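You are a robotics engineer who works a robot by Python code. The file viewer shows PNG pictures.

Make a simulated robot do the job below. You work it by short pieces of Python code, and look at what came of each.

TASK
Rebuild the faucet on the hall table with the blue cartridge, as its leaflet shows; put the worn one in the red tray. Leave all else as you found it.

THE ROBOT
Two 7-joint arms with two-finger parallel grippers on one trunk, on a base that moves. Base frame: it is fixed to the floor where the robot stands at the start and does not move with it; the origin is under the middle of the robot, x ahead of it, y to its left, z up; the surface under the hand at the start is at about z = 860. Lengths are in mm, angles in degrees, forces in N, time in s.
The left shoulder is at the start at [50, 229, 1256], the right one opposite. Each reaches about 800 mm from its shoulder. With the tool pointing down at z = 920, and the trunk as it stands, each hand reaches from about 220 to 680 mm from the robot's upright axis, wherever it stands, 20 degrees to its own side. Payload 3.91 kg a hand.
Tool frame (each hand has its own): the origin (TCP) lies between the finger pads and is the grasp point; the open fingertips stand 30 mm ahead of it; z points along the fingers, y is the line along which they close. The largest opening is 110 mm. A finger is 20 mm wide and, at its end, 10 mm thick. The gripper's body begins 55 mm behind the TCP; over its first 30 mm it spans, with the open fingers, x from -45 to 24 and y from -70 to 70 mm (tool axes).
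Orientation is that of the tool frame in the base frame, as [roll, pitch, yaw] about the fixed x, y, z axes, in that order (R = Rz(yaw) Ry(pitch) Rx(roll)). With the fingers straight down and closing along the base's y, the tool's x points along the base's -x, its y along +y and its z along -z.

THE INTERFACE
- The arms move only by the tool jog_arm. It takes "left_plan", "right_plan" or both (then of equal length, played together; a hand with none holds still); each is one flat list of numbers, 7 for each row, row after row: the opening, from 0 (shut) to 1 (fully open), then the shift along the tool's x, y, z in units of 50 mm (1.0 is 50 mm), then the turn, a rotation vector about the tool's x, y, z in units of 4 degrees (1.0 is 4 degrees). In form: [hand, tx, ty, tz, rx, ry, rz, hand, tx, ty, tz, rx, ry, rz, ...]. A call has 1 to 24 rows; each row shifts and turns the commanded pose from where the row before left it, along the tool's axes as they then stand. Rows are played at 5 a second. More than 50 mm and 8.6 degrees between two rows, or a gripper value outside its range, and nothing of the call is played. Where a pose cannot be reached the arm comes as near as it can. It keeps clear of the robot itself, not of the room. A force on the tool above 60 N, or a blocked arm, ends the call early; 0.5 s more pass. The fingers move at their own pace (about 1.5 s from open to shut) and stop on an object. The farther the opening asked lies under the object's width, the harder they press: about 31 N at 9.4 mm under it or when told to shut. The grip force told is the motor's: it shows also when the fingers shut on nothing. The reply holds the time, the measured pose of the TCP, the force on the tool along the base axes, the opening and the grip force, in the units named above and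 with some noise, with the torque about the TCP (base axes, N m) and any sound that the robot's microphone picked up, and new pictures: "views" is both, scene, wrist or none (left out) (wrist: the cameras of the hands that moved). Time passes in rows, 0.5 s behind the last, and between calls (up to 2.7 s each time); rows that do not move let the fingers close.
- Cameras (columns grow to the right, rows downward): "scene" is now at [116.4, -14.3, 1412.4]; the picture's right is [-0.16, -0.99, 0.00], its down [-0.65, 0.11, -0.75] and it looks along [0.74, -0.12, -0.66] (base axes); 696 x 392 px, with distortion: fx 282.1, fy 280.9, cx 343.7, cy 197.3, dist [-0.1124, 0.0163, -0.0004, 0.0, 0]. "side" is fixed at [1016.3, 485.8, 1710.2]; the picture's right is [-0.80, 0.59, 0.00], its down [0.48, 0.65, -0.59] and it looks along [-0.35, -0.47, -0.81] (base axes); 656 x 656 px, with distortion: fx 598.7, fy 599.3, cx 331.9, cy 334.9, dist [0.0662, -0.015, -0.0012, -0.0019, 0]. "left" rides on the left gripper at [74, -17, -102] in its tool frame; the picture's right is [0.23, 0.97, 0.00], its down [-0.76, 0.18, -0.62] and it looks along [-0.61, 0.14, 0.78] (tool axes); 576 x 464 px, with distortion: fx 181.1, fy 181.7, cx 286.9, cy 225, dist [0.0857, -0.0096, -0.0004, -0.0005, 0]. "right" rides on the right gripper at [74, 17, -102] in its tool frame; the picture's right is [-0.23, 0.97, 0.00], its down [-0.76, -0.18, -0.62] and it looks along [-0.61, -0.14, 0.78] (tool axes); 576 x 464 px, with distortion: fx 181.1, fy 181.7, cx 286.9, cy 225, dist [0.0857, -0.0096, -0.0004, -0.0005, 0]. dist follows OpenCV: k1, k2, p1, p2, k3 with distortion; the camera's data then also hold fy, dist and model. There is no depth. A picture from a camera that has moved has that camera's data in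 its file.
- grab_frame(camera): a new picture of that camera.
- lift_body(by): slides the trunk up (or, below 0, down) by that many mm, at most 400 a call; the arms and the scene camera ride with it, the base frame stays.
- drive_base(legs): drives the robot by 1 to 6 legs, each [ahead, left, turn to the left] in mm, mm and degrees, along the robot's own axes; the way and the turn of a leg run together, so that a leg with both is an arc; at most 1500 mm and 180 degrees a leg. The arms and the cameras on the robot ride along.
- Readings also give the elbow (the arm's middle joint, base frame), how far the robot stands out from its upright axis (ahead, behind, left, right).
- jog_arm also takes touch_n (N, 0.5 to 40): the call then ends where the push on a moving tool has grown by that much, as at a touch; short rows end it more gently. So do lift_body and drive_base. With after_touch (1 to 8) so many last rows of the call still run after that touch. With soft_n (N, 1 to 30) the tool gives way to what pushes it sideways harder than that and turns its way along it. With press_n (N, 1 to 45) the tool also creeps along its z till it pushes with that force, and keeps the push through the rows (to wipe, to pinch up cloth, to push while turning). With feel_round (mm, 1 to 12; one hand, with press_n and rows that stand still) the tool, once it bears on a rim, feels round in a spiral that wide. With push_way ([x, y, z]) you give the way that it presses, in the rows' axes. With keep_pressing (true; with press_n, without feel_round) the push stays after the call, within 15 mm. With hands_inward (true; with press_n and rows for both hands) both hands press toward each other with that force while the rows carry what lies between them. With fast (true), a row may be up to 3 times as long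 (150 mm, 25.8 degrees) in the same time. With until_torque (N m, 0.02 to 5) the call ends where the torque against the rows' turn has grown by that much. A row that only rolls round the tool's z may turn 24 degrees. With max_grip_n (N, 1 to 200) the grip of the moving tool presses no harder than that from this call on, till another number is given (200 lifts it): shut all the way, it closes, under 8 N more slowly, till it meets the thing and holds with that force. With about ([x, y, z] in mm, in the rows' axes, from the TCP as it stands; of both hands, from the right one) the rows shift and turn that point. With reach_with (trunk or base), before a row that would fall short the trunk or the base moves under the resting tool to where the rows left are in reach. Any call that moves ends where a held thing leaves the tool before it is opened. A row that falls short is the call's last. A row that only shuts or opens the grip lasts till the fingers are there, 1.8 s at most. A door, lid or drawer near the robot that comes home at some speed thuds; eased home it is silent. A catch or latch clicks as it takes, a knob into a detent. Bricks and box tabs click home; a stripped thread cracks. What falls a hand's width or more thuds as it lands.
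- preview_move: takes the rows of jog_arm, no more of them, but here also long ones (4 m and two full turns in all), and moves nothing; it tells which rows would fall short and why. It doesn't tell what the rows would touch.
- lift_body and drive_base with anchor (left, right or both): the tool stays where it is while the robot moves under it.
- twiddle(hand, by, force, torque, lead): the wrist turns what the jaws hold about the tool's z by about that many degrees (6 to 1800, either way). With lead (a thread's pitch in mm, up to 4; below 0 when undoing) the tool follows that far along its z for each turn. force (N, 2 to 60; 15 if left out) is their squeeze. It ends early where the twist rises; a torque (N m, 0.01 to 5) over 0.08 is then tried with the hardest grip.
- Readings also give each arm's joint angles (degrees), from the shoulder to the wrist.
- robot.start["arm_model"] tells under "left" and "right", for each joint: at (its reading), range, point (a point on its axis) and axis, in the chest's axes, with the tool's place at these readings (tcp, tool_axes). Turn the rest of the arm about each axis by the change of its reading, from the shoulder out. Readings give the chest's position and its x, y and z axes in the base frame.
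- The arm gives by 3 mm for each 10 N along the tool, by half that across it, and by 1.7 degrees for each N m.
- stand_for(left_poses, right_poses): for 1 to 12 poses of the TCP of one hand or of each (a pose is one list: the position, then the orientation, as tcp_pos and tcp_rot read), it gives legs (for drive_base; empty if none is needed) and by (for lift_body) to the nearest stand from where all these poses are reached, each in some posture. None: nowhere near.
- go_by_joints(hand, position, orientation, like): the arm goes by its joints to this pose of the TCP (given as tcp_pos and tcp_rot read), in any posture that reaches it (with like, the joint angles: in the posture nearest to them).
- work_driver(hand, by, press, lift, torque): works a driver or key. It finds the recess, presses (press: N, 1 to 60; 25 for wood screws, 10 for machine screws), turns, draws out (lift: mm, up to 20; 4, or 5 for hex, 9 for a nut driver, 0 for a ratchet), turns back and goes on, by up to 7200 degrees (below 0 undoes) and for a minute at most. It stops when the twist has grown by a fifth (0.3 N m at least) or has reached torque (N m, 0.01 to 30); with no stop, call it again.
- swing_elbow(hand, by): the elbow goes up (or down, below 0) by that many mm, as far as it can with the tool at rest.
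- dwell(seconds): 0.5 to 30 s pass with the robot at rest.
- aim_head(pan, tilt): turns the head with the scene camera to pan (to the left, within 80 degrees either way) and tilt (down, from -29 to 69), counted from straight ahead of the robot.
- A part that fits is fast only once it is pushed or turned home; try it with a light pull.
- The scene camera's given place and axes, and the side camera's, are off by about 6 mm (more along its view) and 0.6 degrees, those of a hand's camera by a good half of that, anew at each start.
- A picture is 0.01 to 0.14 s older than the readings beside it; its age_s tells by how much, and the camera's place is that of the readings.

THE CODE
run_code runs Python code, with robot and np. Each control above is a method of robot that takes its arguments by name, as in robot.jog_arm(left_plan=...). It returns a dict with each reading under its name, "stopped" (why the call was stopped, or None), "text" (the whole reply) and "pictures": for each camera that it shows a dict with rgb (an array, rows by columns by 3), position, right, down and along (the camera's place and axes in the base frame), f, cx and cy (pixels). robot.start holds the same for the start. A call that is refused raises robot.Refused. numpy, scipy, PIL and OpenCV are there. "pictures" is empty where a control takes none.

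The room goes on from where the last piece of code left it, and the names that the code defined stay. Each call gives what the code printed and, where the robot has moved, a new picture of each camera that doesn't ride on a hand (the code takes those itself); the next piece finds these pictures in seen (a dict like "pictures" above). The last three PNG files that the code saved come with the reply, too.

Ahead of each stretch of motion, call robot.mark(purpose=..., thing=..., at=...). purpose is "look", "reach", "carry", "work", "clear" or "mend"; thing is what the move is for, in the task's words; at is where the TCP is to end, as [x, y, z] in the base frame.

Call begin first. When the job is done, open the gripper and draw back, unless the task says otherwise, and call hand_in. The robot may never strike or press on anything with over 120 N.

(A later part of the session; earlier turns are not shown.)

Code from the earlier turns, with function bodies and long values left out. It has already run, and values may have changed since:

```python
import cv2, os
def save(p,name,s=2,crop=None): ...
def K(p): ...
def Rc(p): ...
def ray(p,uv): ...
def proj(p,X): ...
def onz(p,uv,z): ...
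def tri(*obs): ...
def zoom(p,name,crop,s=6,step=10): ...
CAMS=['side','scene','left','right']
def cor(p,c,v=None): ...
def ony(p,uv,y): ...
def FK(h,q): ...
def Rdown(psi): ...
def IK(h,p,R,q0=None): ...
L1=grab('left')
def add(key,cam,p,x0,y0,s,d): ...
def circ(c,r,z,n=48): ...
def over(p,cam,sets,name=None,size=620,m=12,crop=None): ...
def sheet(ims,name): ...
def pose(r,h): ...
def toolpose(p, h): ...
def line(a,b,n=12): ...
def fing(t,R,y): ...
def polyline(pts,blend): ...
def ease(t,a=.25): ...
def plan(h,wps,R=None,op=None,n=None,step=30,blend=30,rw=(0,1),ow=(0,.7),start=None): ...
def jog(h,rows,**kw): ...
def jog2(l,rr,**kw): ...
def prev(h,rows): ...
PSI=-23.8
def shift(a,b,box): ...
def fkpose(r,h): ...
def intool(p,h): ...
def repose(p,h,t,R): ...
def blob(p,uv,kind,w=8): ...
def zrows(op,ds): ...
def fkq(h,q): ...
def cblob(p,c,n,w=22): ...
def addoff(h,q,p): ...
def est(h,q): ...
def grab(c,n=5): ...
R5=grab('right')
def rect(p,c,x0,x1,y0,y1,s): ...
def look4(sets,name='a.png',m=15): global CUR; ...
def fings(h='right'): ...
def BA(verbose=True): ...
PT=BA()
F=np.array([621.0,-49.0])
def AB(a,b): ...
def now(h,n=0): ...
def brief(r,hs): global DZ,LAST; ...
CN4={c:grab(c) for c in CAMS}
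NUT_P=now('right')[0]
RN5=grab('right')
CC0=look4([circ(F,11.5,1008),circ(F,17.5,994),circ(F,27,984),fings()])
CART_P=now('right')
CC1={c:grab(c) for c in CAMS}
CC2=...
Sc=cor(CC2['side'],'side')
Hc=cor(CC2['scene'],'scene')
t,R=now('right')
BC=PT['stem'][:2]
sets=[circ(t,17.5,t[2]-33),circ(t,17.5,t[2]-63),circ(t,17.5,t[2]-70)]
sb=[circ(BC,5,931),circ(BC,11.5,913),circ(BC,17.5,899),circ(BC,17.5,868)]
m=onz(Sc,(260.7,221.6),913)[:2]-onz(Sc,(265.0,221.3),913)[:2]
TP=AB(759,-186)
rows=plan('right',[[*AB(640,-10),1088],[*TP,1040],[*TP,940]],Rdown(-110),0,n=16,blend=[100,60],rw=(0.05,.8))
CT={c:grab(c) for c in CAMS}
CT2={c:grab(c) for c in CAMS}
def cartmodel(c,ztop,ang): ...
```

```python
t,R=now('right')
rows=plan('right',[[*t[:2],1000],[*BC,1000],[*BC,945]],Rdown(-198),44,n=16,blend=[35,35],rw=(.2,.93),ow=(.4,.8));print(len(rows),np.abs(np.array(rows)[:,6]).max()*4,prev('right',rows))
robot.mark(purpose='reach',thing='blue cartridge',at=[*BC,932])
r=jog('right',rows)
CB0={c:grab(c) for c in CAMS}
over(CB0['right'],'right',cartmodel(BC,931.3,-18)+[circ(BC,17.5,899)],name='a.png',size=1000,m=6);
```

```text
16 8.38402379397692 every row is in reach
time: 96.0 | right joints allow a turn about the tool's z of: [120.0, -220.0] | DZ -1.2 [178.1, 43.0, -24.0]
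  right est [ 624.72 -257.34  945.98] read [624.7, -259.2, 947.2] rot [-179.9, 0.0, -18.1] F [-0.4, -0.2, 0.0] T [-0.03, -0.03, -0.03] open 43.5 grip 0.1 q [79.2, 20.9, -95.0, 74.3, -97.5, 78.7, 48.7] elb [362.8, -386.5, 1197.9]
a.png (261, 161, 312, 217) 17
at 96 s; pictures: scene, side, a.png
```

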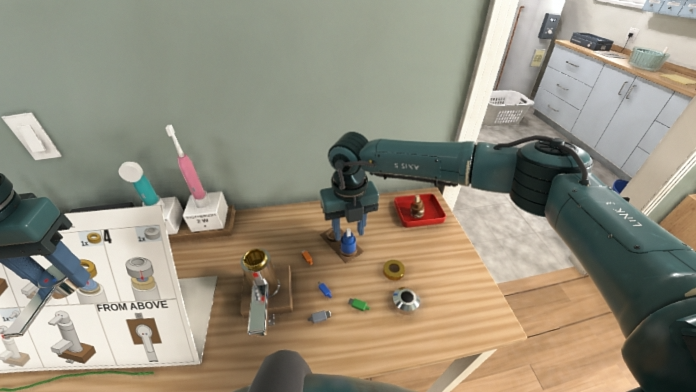

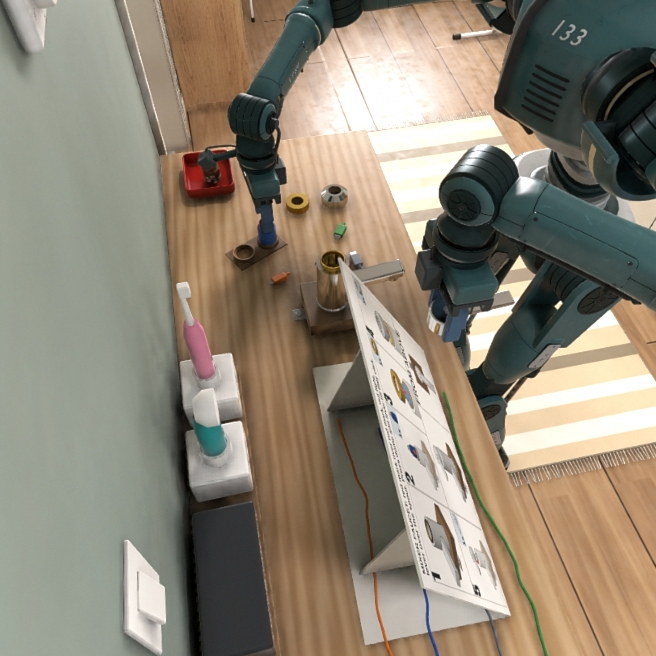

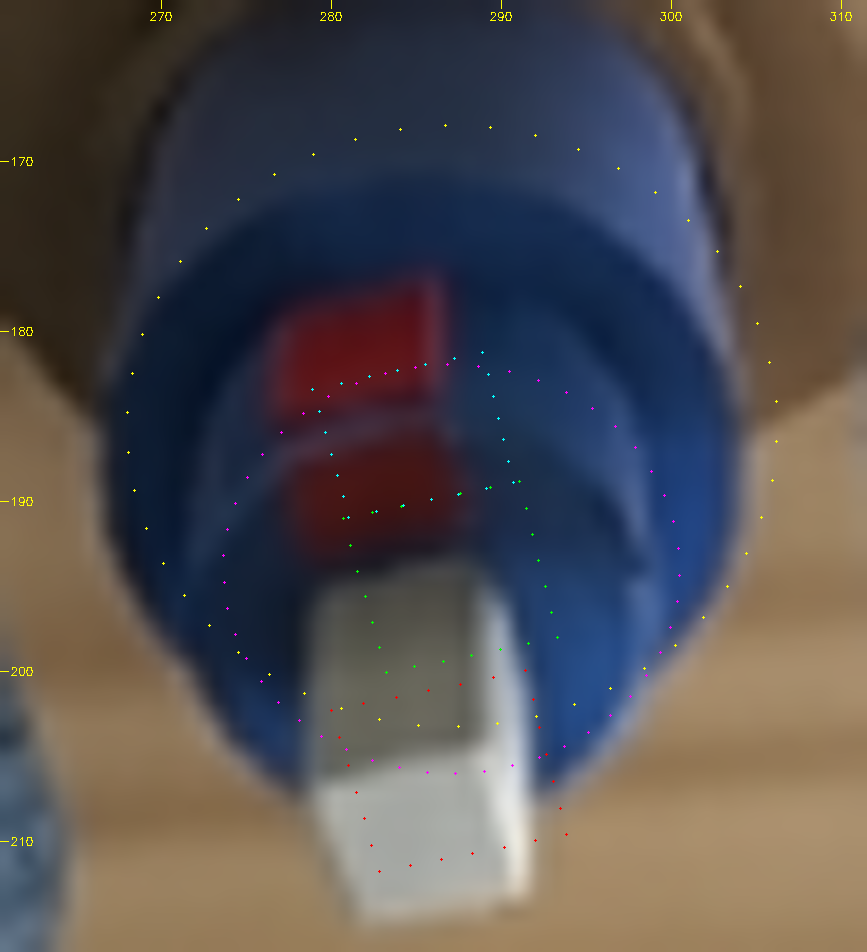

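```python
Rb=cor(CB0['right'],'right')
for z in(931,933,935): print(z,onz(Rb,(285.6,209.7),z))
print(tri((Rb,(285.6,209.7)),(cor(CC0['right'],'right'),(179.0,248.6))))
sets=[circ(BC,5,931.3),circ(BC,11.5,913),circ(BC,17.5,899),fings()]
sheet([over(CB0[c],c,sets,m=8) for c in CAMS],'a.png');zoom(CB0['right'],'b.png',(100,60,400,260),4);
```

```text
931 [ 621.36 -254.41  931.  ]
933 [ 622.49 -255.12  933.  ]
935 [ 623.63 -255.83  935.  ]
(array([ 623.2, -255.5,  934.1]), [0.1, 0.1])
at 96 s; pictures: a.png, b.png
```

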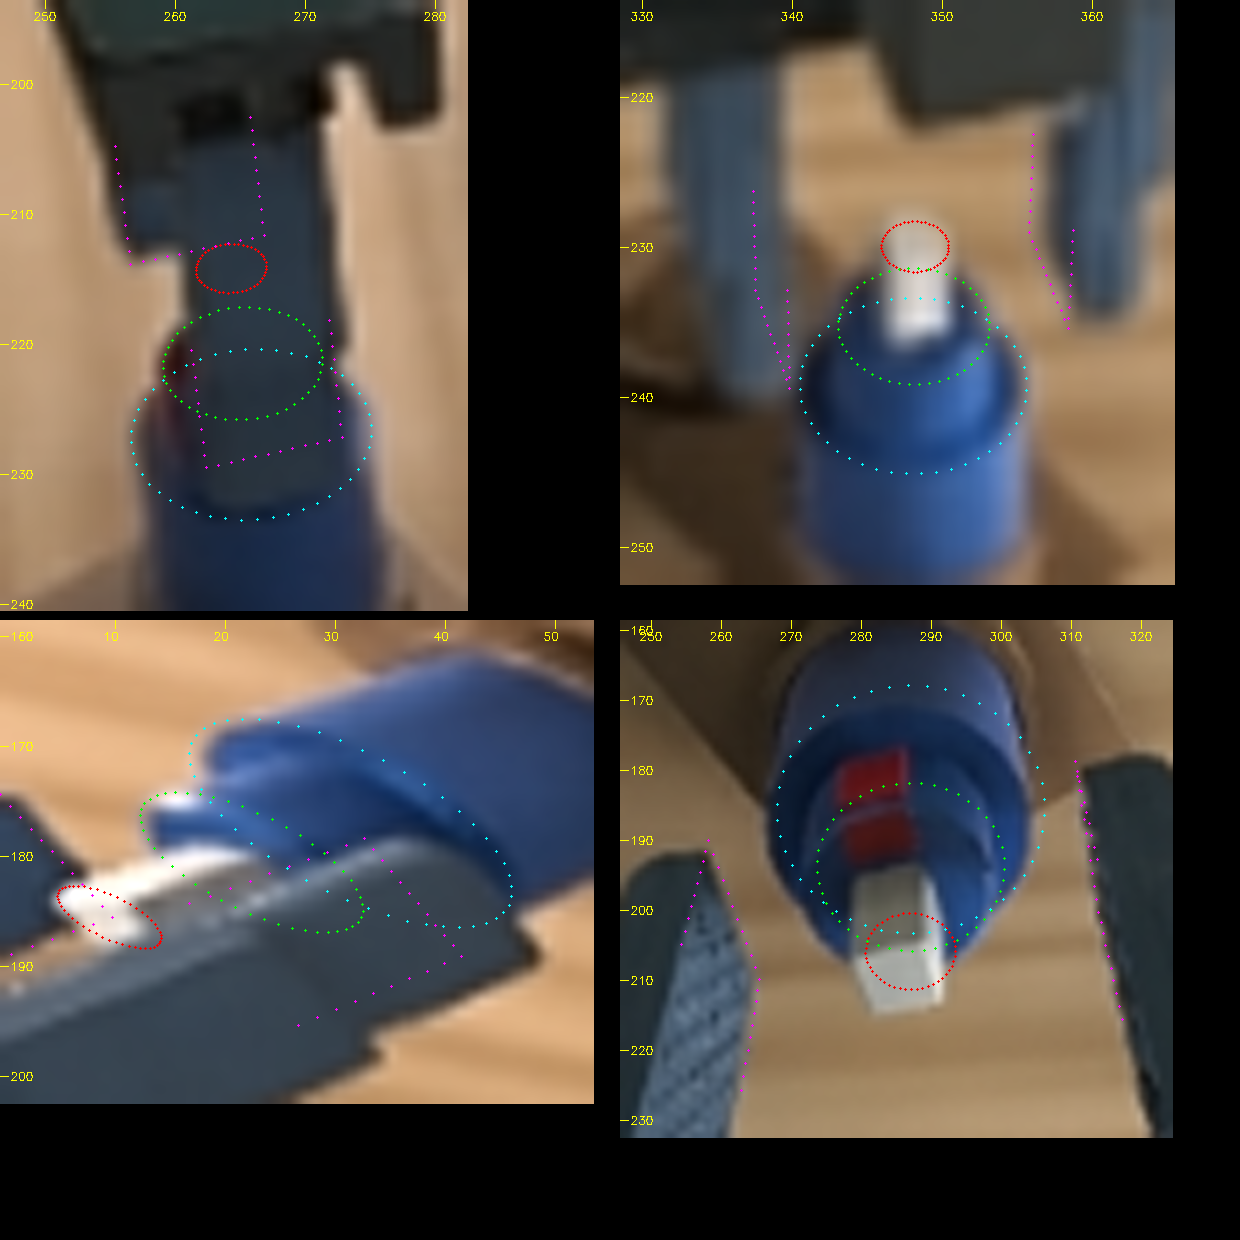

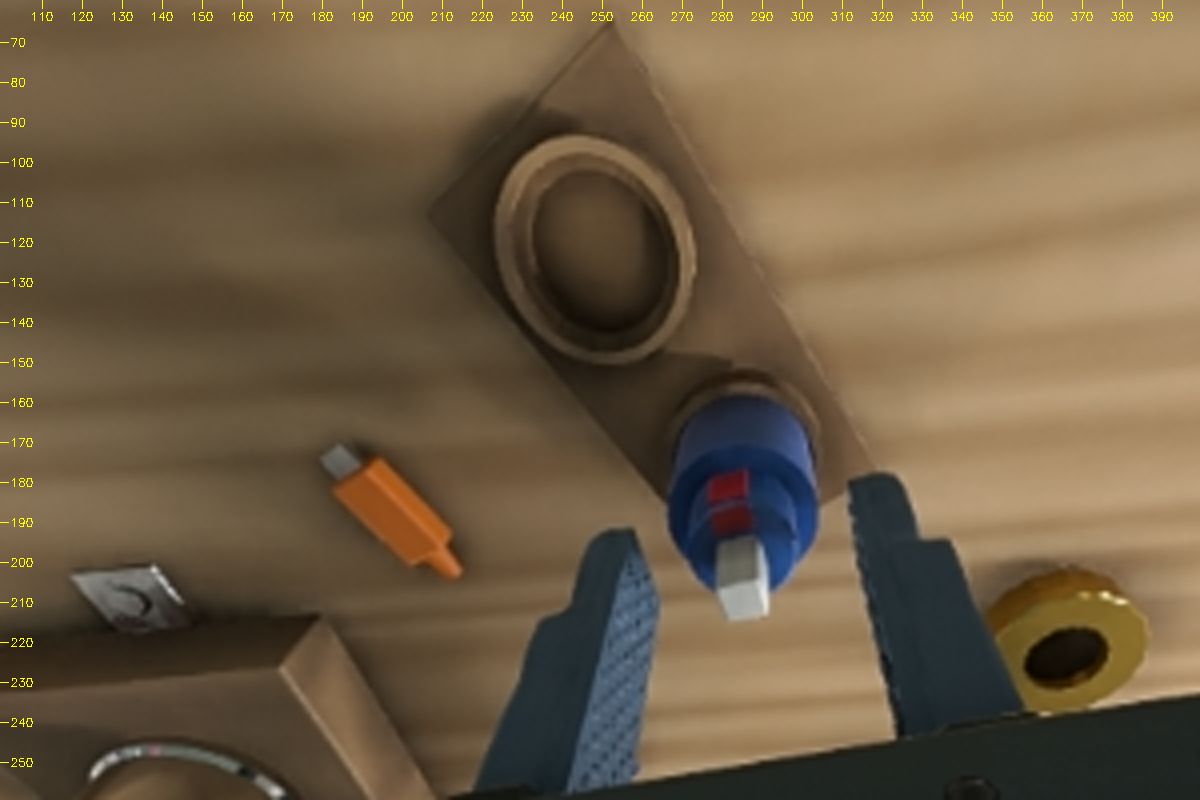

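```python
robot.mark(purpose='reach',thing='blue cartridge',at=[622.4,-255.1,933.3])
r=jog('right',plan('right',[[622.4,-255.1,933.3]],Rdown(-196),31,n=2,ow=(0,1)))
Rb=grab('right');t,R=now('right');print('offset in tool',R.T@(np.array([622.4,-255.1,933.3])-t))
cr=(261,170,311,226)
sheet([zoom(CC1['right'],None,cr,12),zoom(Rb,None,cr,12)],'a.png')
```

```text
time: 96.8 | right joints allow a turn about the tool's z of: [120.0, -220.0] | DZ -1.2 [178.1, 43.0, -24.0]
  right est [ 622.33 -254.62  933.01] read [622.9, -255.1, 933.2] rot [-180.0, 0.0, -16.2] F [0.3, -0.4, -0.4] T [0.01, -0.01, 0.0] open 31.4 grip 0.1 q [78.0, 20.6, -95.6, 74.1, -98.3, 77.5, 47.2] elb [362.0, -386.9, 1195.4]
offset in tool [ 0.2   0.44 -0.29]
at 97 s; pictures: scene, side, a.png
```

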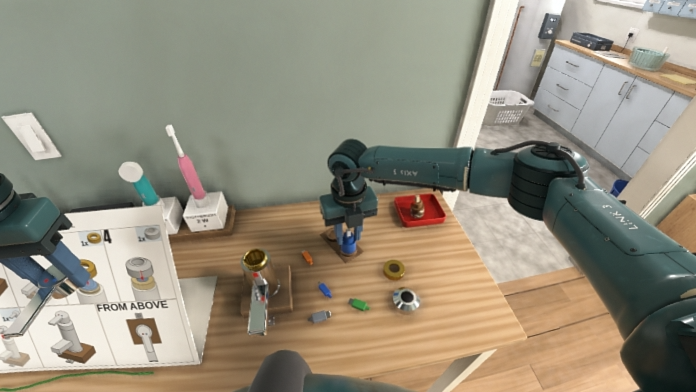

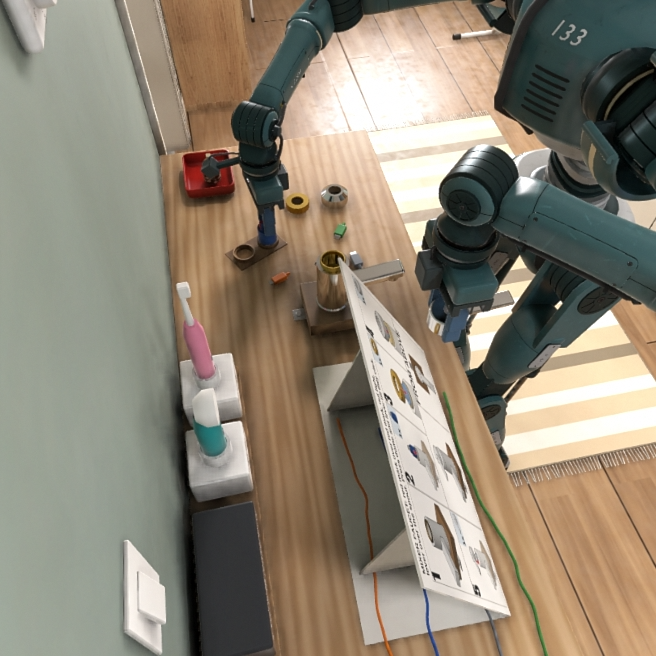

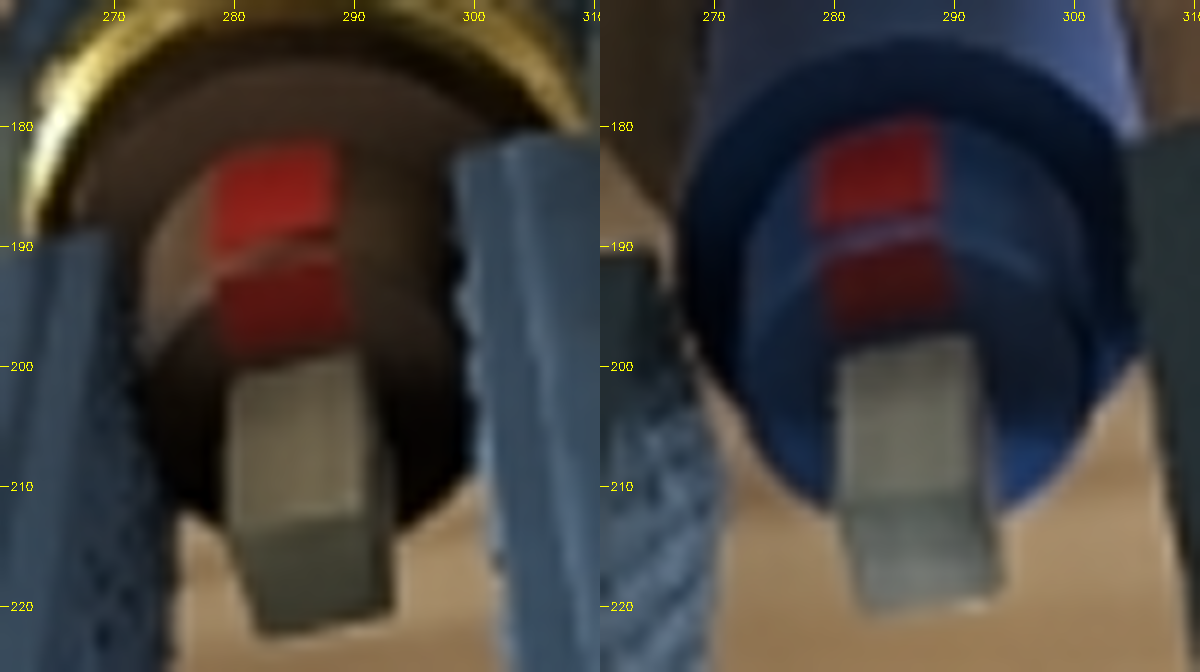

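```python
r=jog('right',[[0,.6/50,.4/50,1/50,0,0,0]]+zrows(0,[0]));RB1=grab('right')
assert abs(r['right_opening']-22.6)<1.5
t,R=now('right')
rows=plan('right',[[*t[:2],1100],[*F,1100],[*F,1075]],Rdown(-23.7),0,n=24,blend=[100,25],rw=(.04,1))
print(np.abs(np.array(rows)[:,6]).max()*4,np.sum(np.array(rows)[:,6])*4,np.round(np.array(rows)[:6,[3,6]]*[50,4],1).tolist(),prev('right',rows))
robot.mark(purpose='carry',thing='blue cartridge',at=[*F,1027])
r=jog('right',rows)
CB2=look4([circ(F,17.5,991),circ(F,27,984),fings()],m=20)
sheet([zoom(CC1['right'],None,cr,12),zoom(CB2['right'],None,cr,12)],'b.png')
```

```text
time: 97.4 | right joints allow a turn about the tool's z of: [120.0, -220.0] | DZ -1.1 [178.1, 43.0, -24.0]
  right est [ 623.1  -256.74  933.09] read [623.4, -255.1, 934.3] rot [-180.0, 0.0, -16.2] F [-0.3, 0.1, 1.6] T [0.02, 0.01, 0.03] open 22.6 grip 30.5 q [78.0, 20.7, -95.6, 73.8, -98.3, 77.4, 46.9] elb [360.2, -385.6, 1191.9]
8.320487574244854 -172.53363033954042 [[-1.6, -0.0], [-4.9, -2.0], [-8.2, -5.6], [-11.4, -8.2], [-14.7, -8.3], [-18.0, -8.3]] every row is in reach
time: 102.6 | right joints allow a turn about the tool's z of: [270.0, -70.0] | DZ -1.7 [178.1, 43.0, -24.0]
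  right est [ 619.9   -48.   1074.37] read [619.4, -47.5, 1073.9] rot [179.9, -0.1, 156.4] F [-0.5, -0.5, 0.3] T [-0.03, 0.02, 0.01] open 22.6 grip 31.3 q [91.3, -2.8, -89.6, 75.5, -88.7, 90.5, -102.0] elb [428.0, -279.8, 1261.2]
at 103 s; pictures: scene, side, a.png, b.png
```

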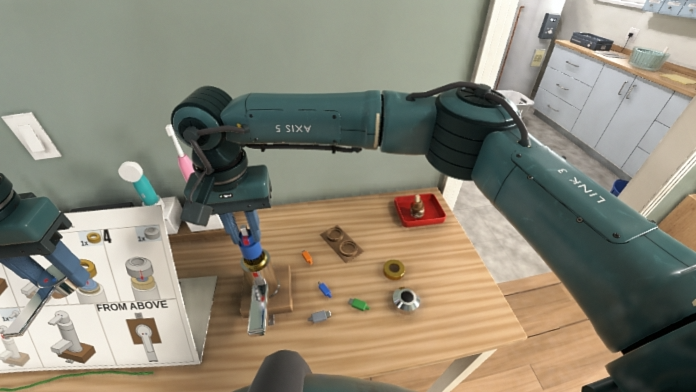

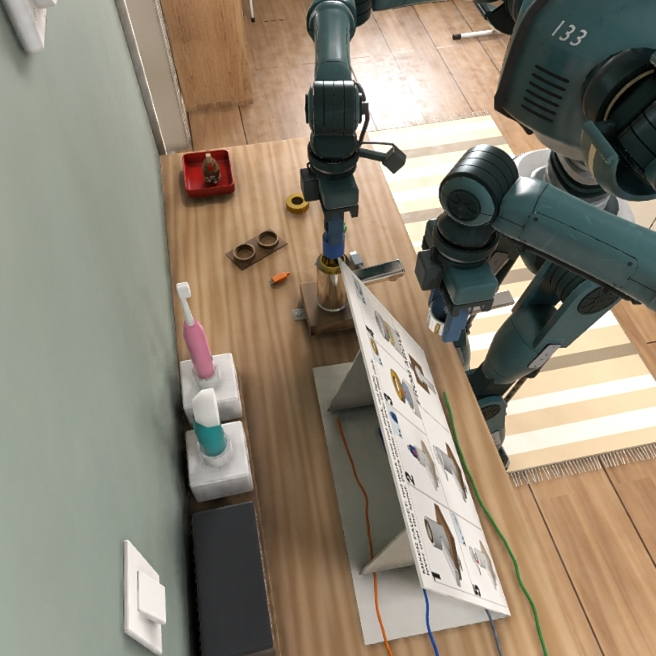

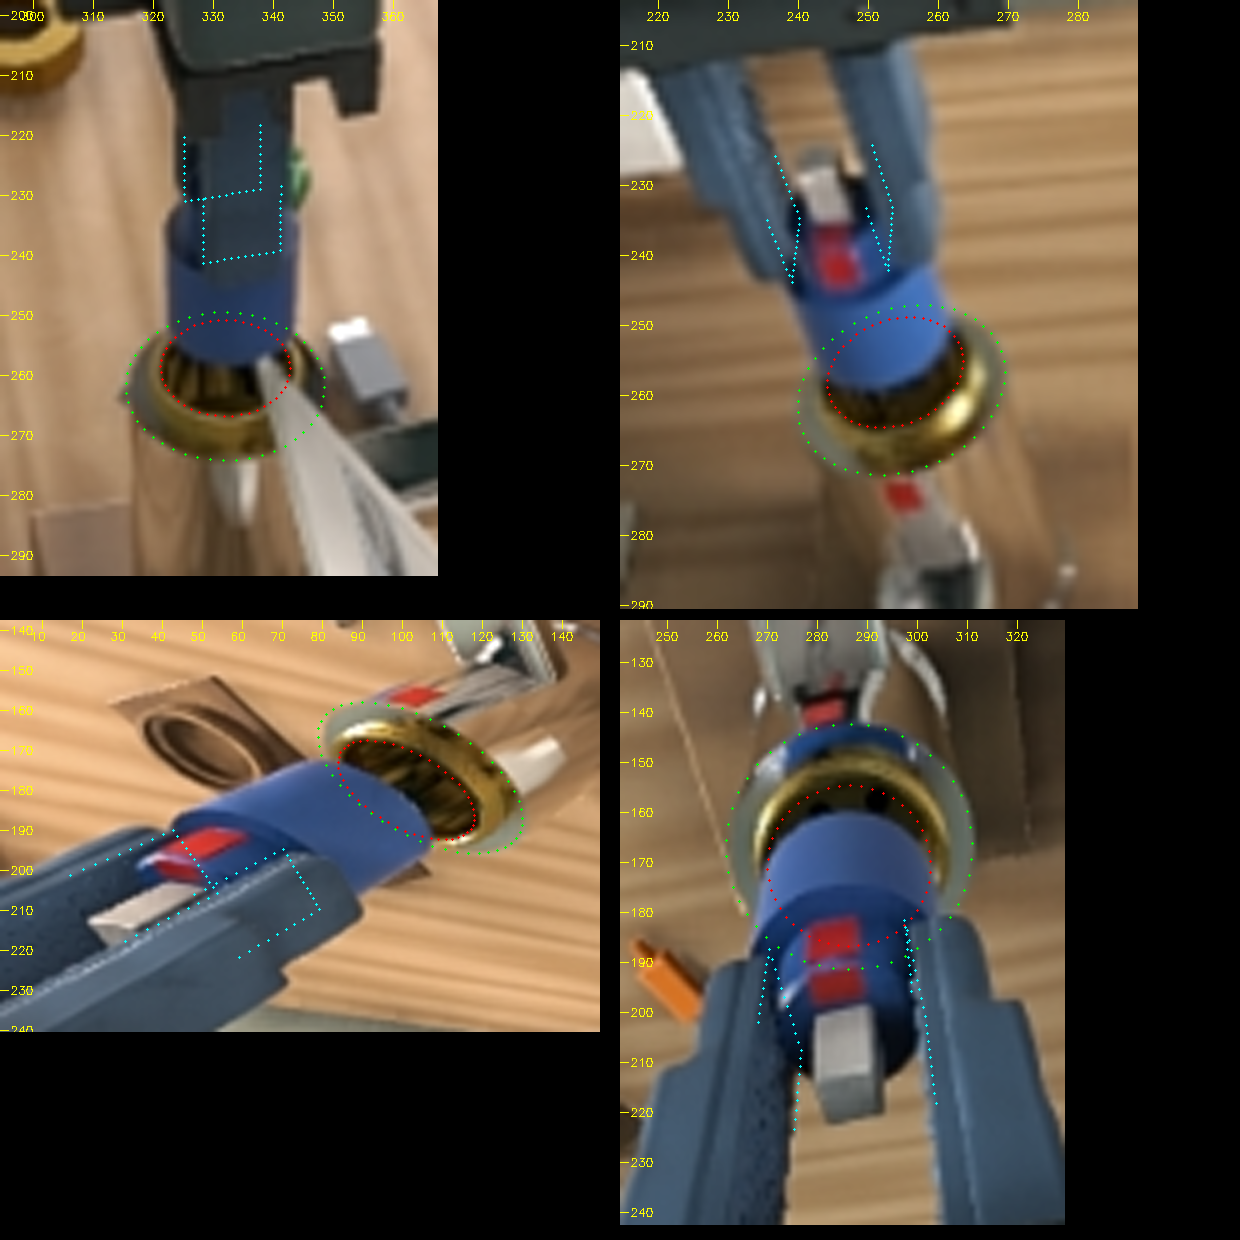

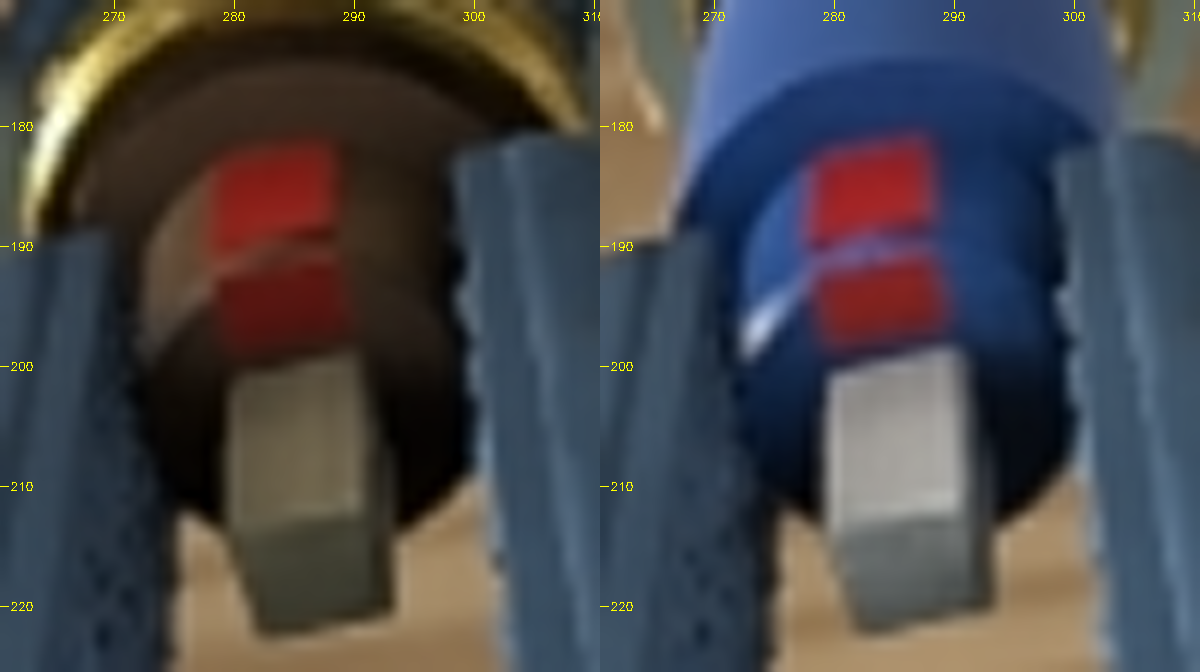

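```python
def tip(P,d): return P[0]+P[1][:,2]*d
print(tip(CART_P,63),tip(CART_P,33),tip(now('right'),63))
AX=tip(CART_P,50)[:2]
def step(h,dv,op,n=2):
    R=now(h)[1];d=R.T@np.array(dv,float)/50/n;return [[op/110,*d,0,0,0]]*n
e=AX-tip(now('right'),63)[:2]
r=jog('right',step('right',[*e,-16],0))
print(AX,tip(now('right'),63))
t=tip(now('right'),63)
CB3=look4([circ(F,17.5,991),circ(F,27,984),circ(t,17.3,t[2])],m=10)
```

```text
[620.9  -48.33 963.78] [621.01 -48.48 993.78] [ 619.88  -47.79 1011.37]
time: 103.3 | right joints allow a turn about the tool's z of: [270.0, -70.0] | DZ -1.7 [178.1, 43.0, -24.0]
  right est [ 619.97  -48.13 1059.05] read [621.0, -47.6, 1060.0] rot [179.9, -0.1, 156.3] F [0.0, -0.7, -0.5] T [0.02, 0.01, 0.02] open 22.6 grip 31.0 q [89.9, -2.8, -90.7, 75.5, -89.8, 89.2, -101.9] elb [427.5, -280.2, 1252.4]
[620.95 -48.39] [619.92 -47.97 996.05]
at 103 s; pictures: scene, side, a.png
```

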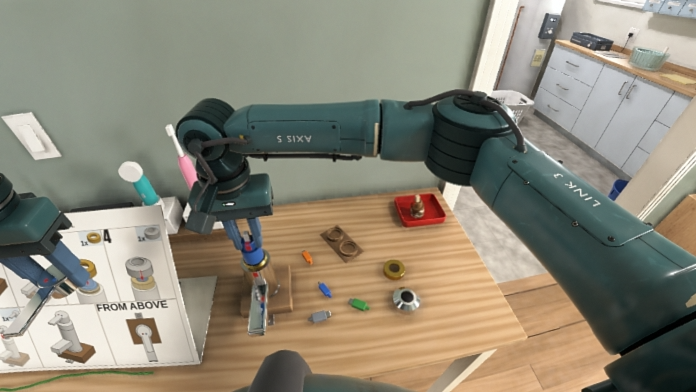

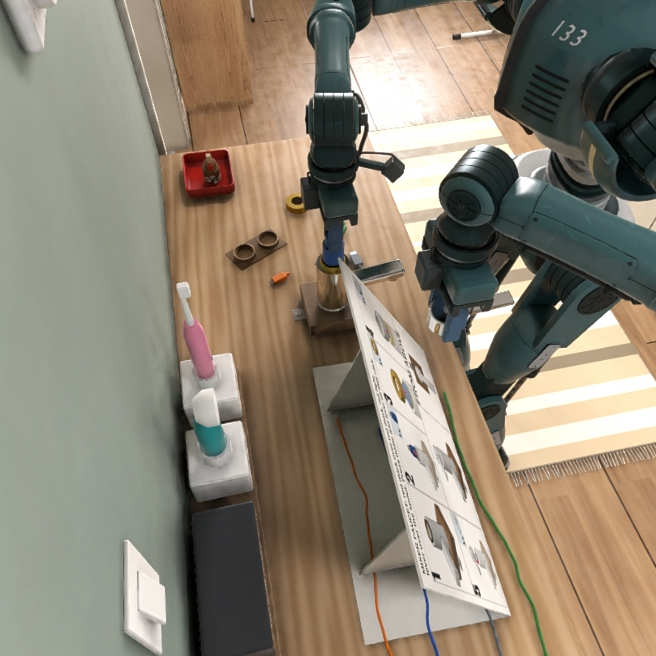

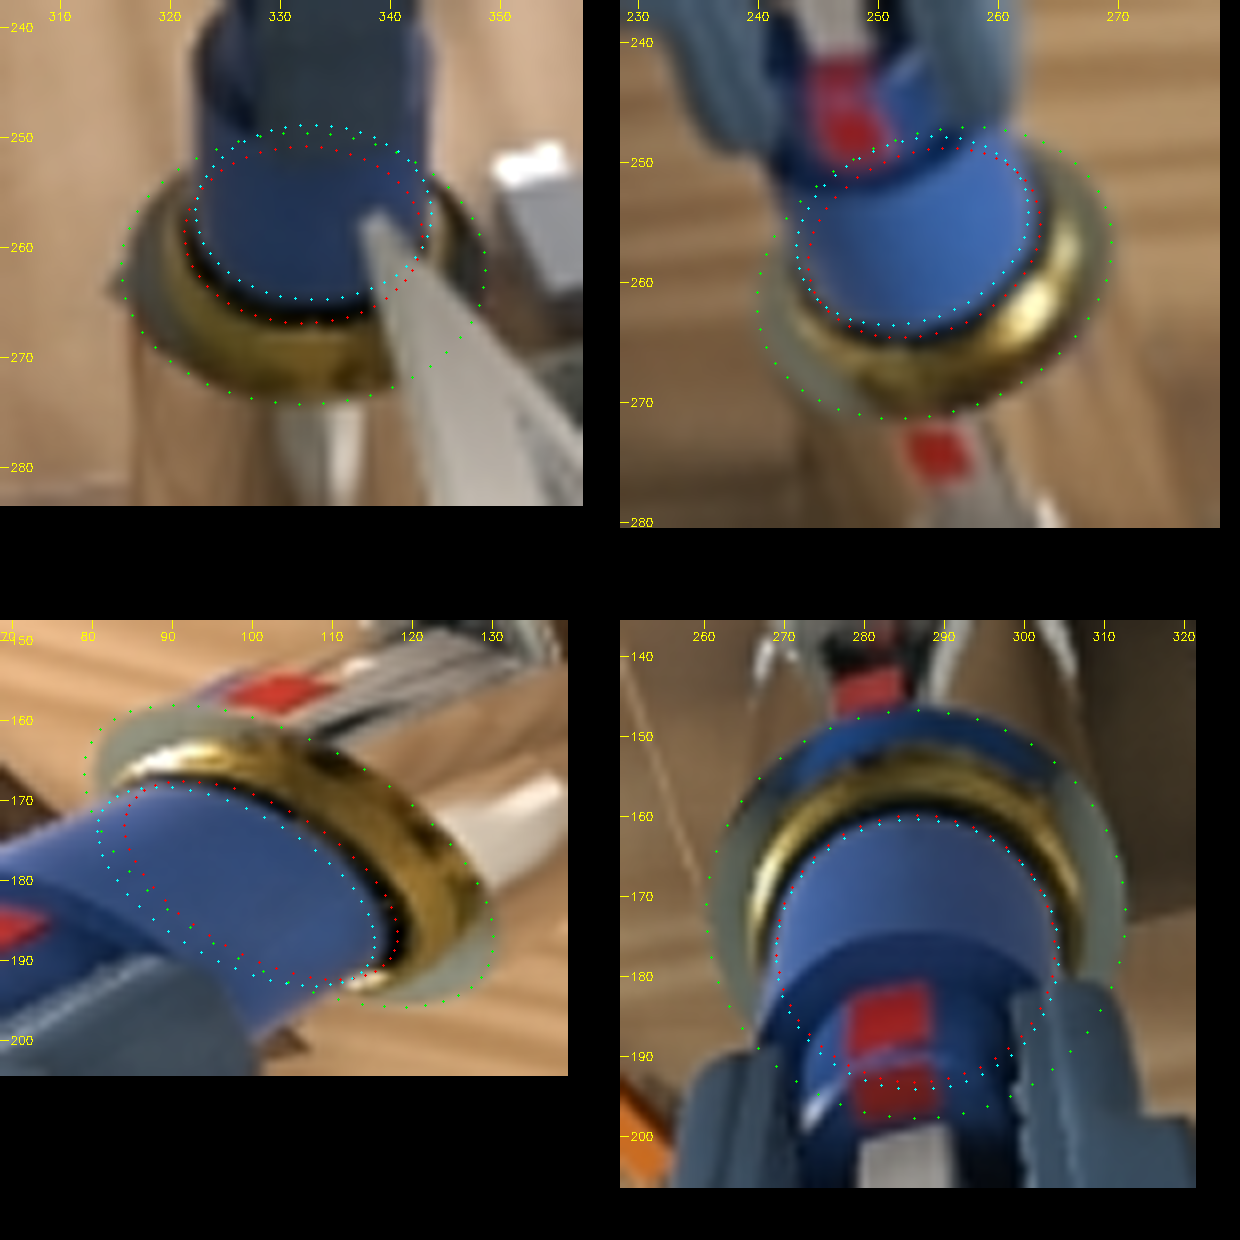

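```python
robot.mark(purpose='carry',thing='blue cartridge',at=[*F,1027])
r=jog('right',step('right',[.7,-.3,-2],0,1)+zrows(0,[3,3,4,4,4,4,3,3,2,2,2,2,2]),touch_n=7)
CB4=look4([circ(F,11.5,1008),circ(F,17.5,994),circ(F,27,984)],m=12)
cl=(62,145,138,210)
sheet([zoom(CC1['right'],None,(248,150,324,230),8),zoom(CB4['right'],None,(248,150,324,230),8),zoom(CC1['left'],None,cl,8),zoom(CB4['left'],None,cl,8)],'b.png')
```

```text
time: 106.4 | right joints allow a turn about the tool's z of: [270.0, -70.0] | stopped in row 13 (right hand): the force on the tool changed by as much as was asked; the commanded pose now lies on the row's line, as far along as the tool got | DZ -1.7 [178.1, 43.0, -24.0]
  right est [ 622.06  -49.01 1027.11] read [622.0, -47.0, 1027.0] rot [179.8, -0.4, 156.3] F [-2.9, 2.2, 0.8] T [0.05, 0.07, -0.02] open 22.6 grip 31.6 q [87.0, -3.1, -93.0, 74.3, -91.8, 86.4, -102.7] elb [430.3, -277.4, 1235.9]
at 106 s; pictures: scene, side, a.png, b.png
```

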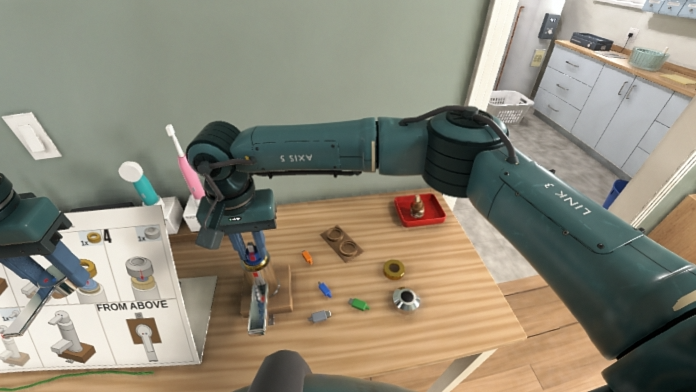

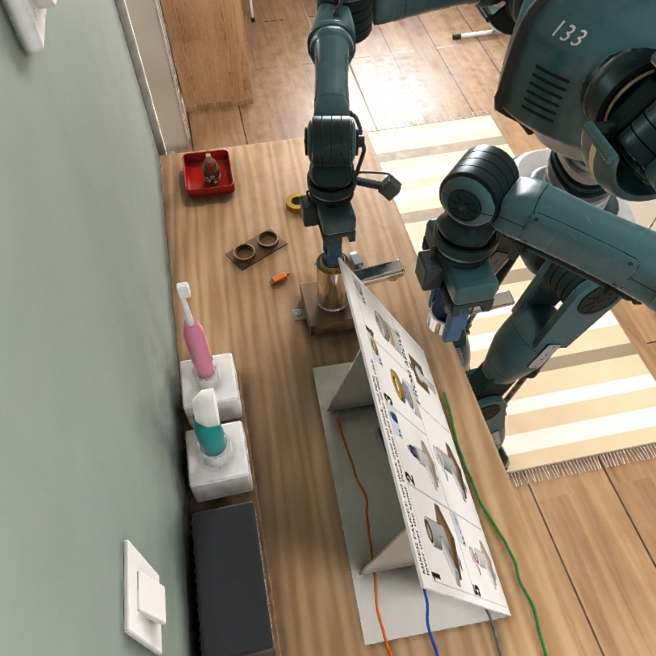

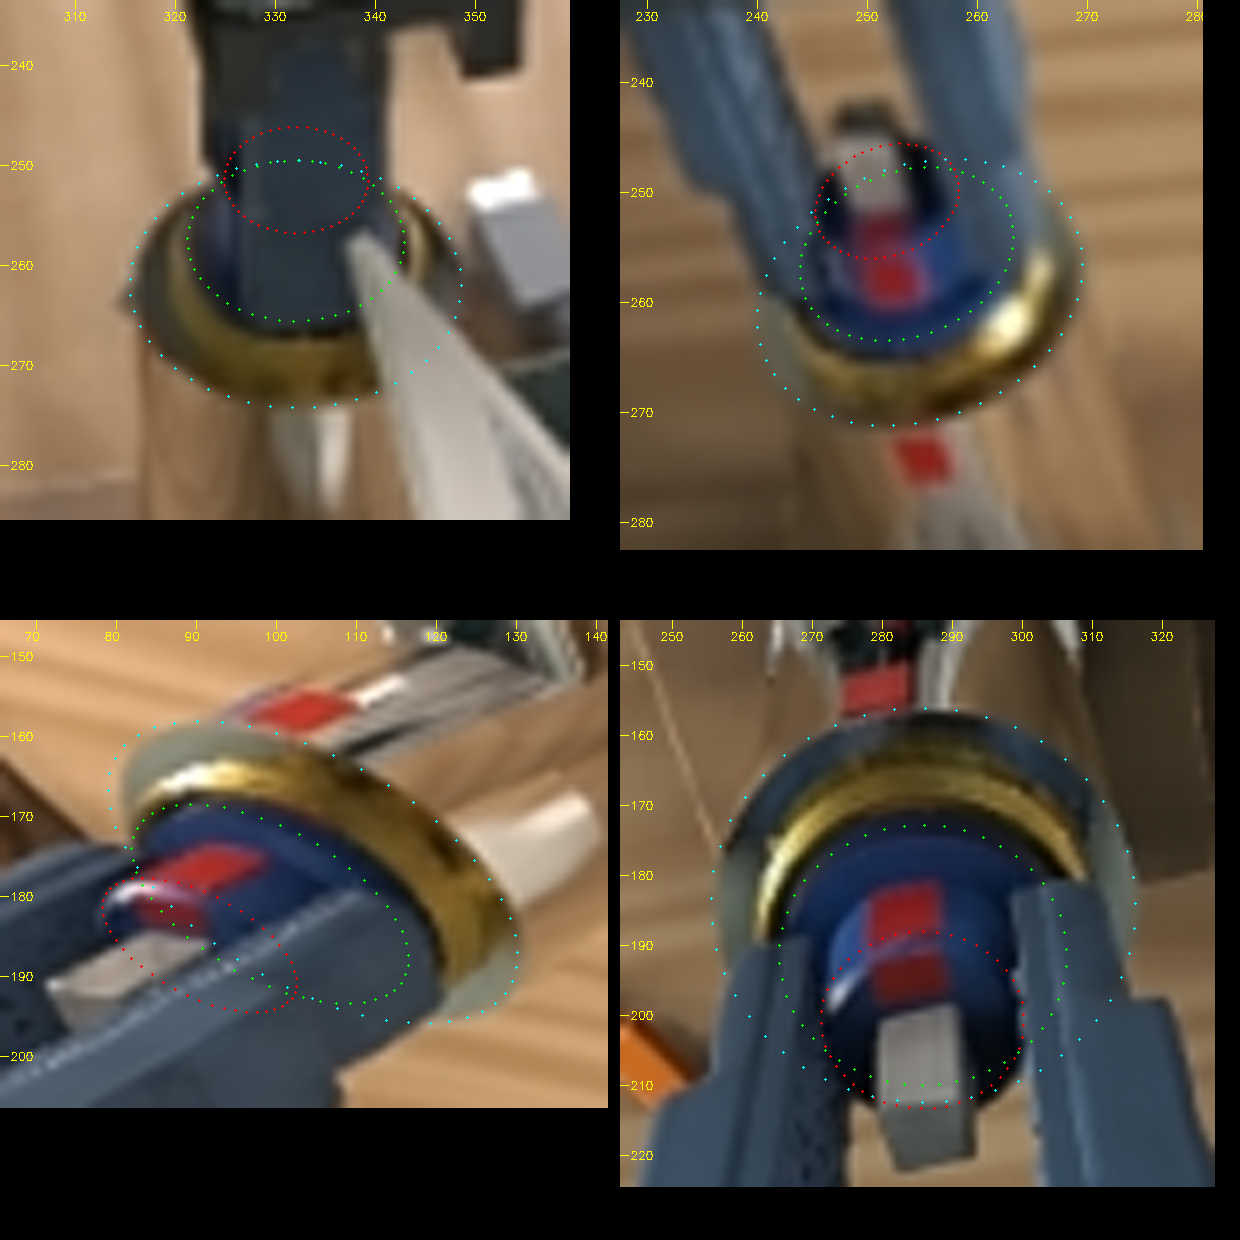

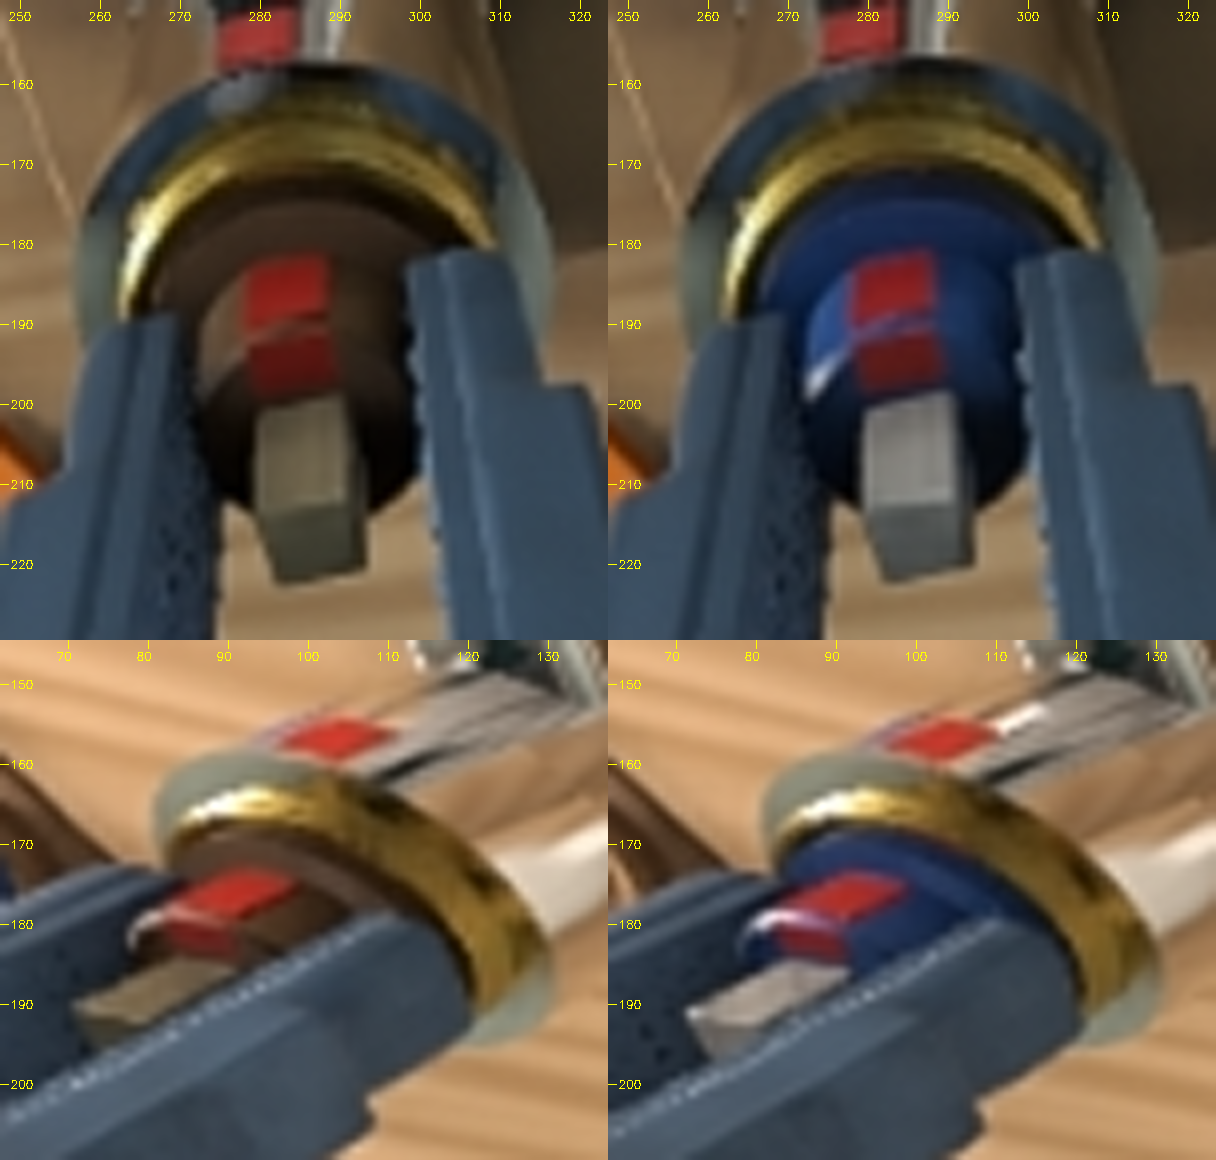

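```python
robot.mark(purpose='clear',thing='blue cartridge',at=now('right')[0].tolist())
r=jog('right',zrows(44,[0]))
rows=plan('right',[[*F,1090],[*NUT_P[:2],1090],[*NUT_P[:2],899]],Rdown(PSI),64,step=42,blend=[30,110],ow=(.1,.5));print(len(rows),prev('right',rows))
robot.mark(purpose='reach',thing='nut',at=[*NUT_P[:2],892])
r=jog('right',rows)
CN6={c:grab(c) for c in CAMS}
sets=[circ(NUT_P,23.5,871.5),circ(NUT_P,12.3,871.5)]
sheet([over(RN5,'right',sets),over(CN6['right'],'right',sets),cv2.resize(zoom(CN4['left'],None,cl,8),(620,620)),cv2.resize(zoom(CN6['left'],None,cl,8),(620,620))],'a.png')
```

```text
time: 107.2 | left_mean force: [0.16, -0.12, -1.09] | right_mean force: [-0.78, 0.32, 0.03] | right joints allow a turn about the tool's z of: [270.0, -70.0] | DZ -1.7 [178.1, 43.0, -24.0]
  right est [ 621.77  -49.16 1026.85] read [623.0, -48.9, 1028.0] rot [179.9, 0.1, 156.3] F [0.1, -0.4, -0.7] T [0.0, 0.03, -0.04] open 43.8 grip 0.1 q [87.1, -3.0, -93.2, 74.8, -92.2, 86.2, -102.3] elb [430.0, -280.9, 1237.1]
16 every row is in reach
time: 110.7 | right joints allow a turn about the tool's z of: [300.0, -50.0] | DZ -1.2 [178.1, 43.0, -24.0]
  right est [ 516.83 -308.46  899.91] read [518.1, -309.3, 900.2] rot [179.8, -0.1, 156.3] F [0.0, 0.8, -0.4] T [-0.01, -0.01, -0.02] open 63.9 grip 0.1 q [73.7, 41.1, -98.1, 96.7, -104.8, 73.1, -121.6] elb [273.1, -455.3, 1182.9]
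at 111 s; pictures: scene, side, a.png
```

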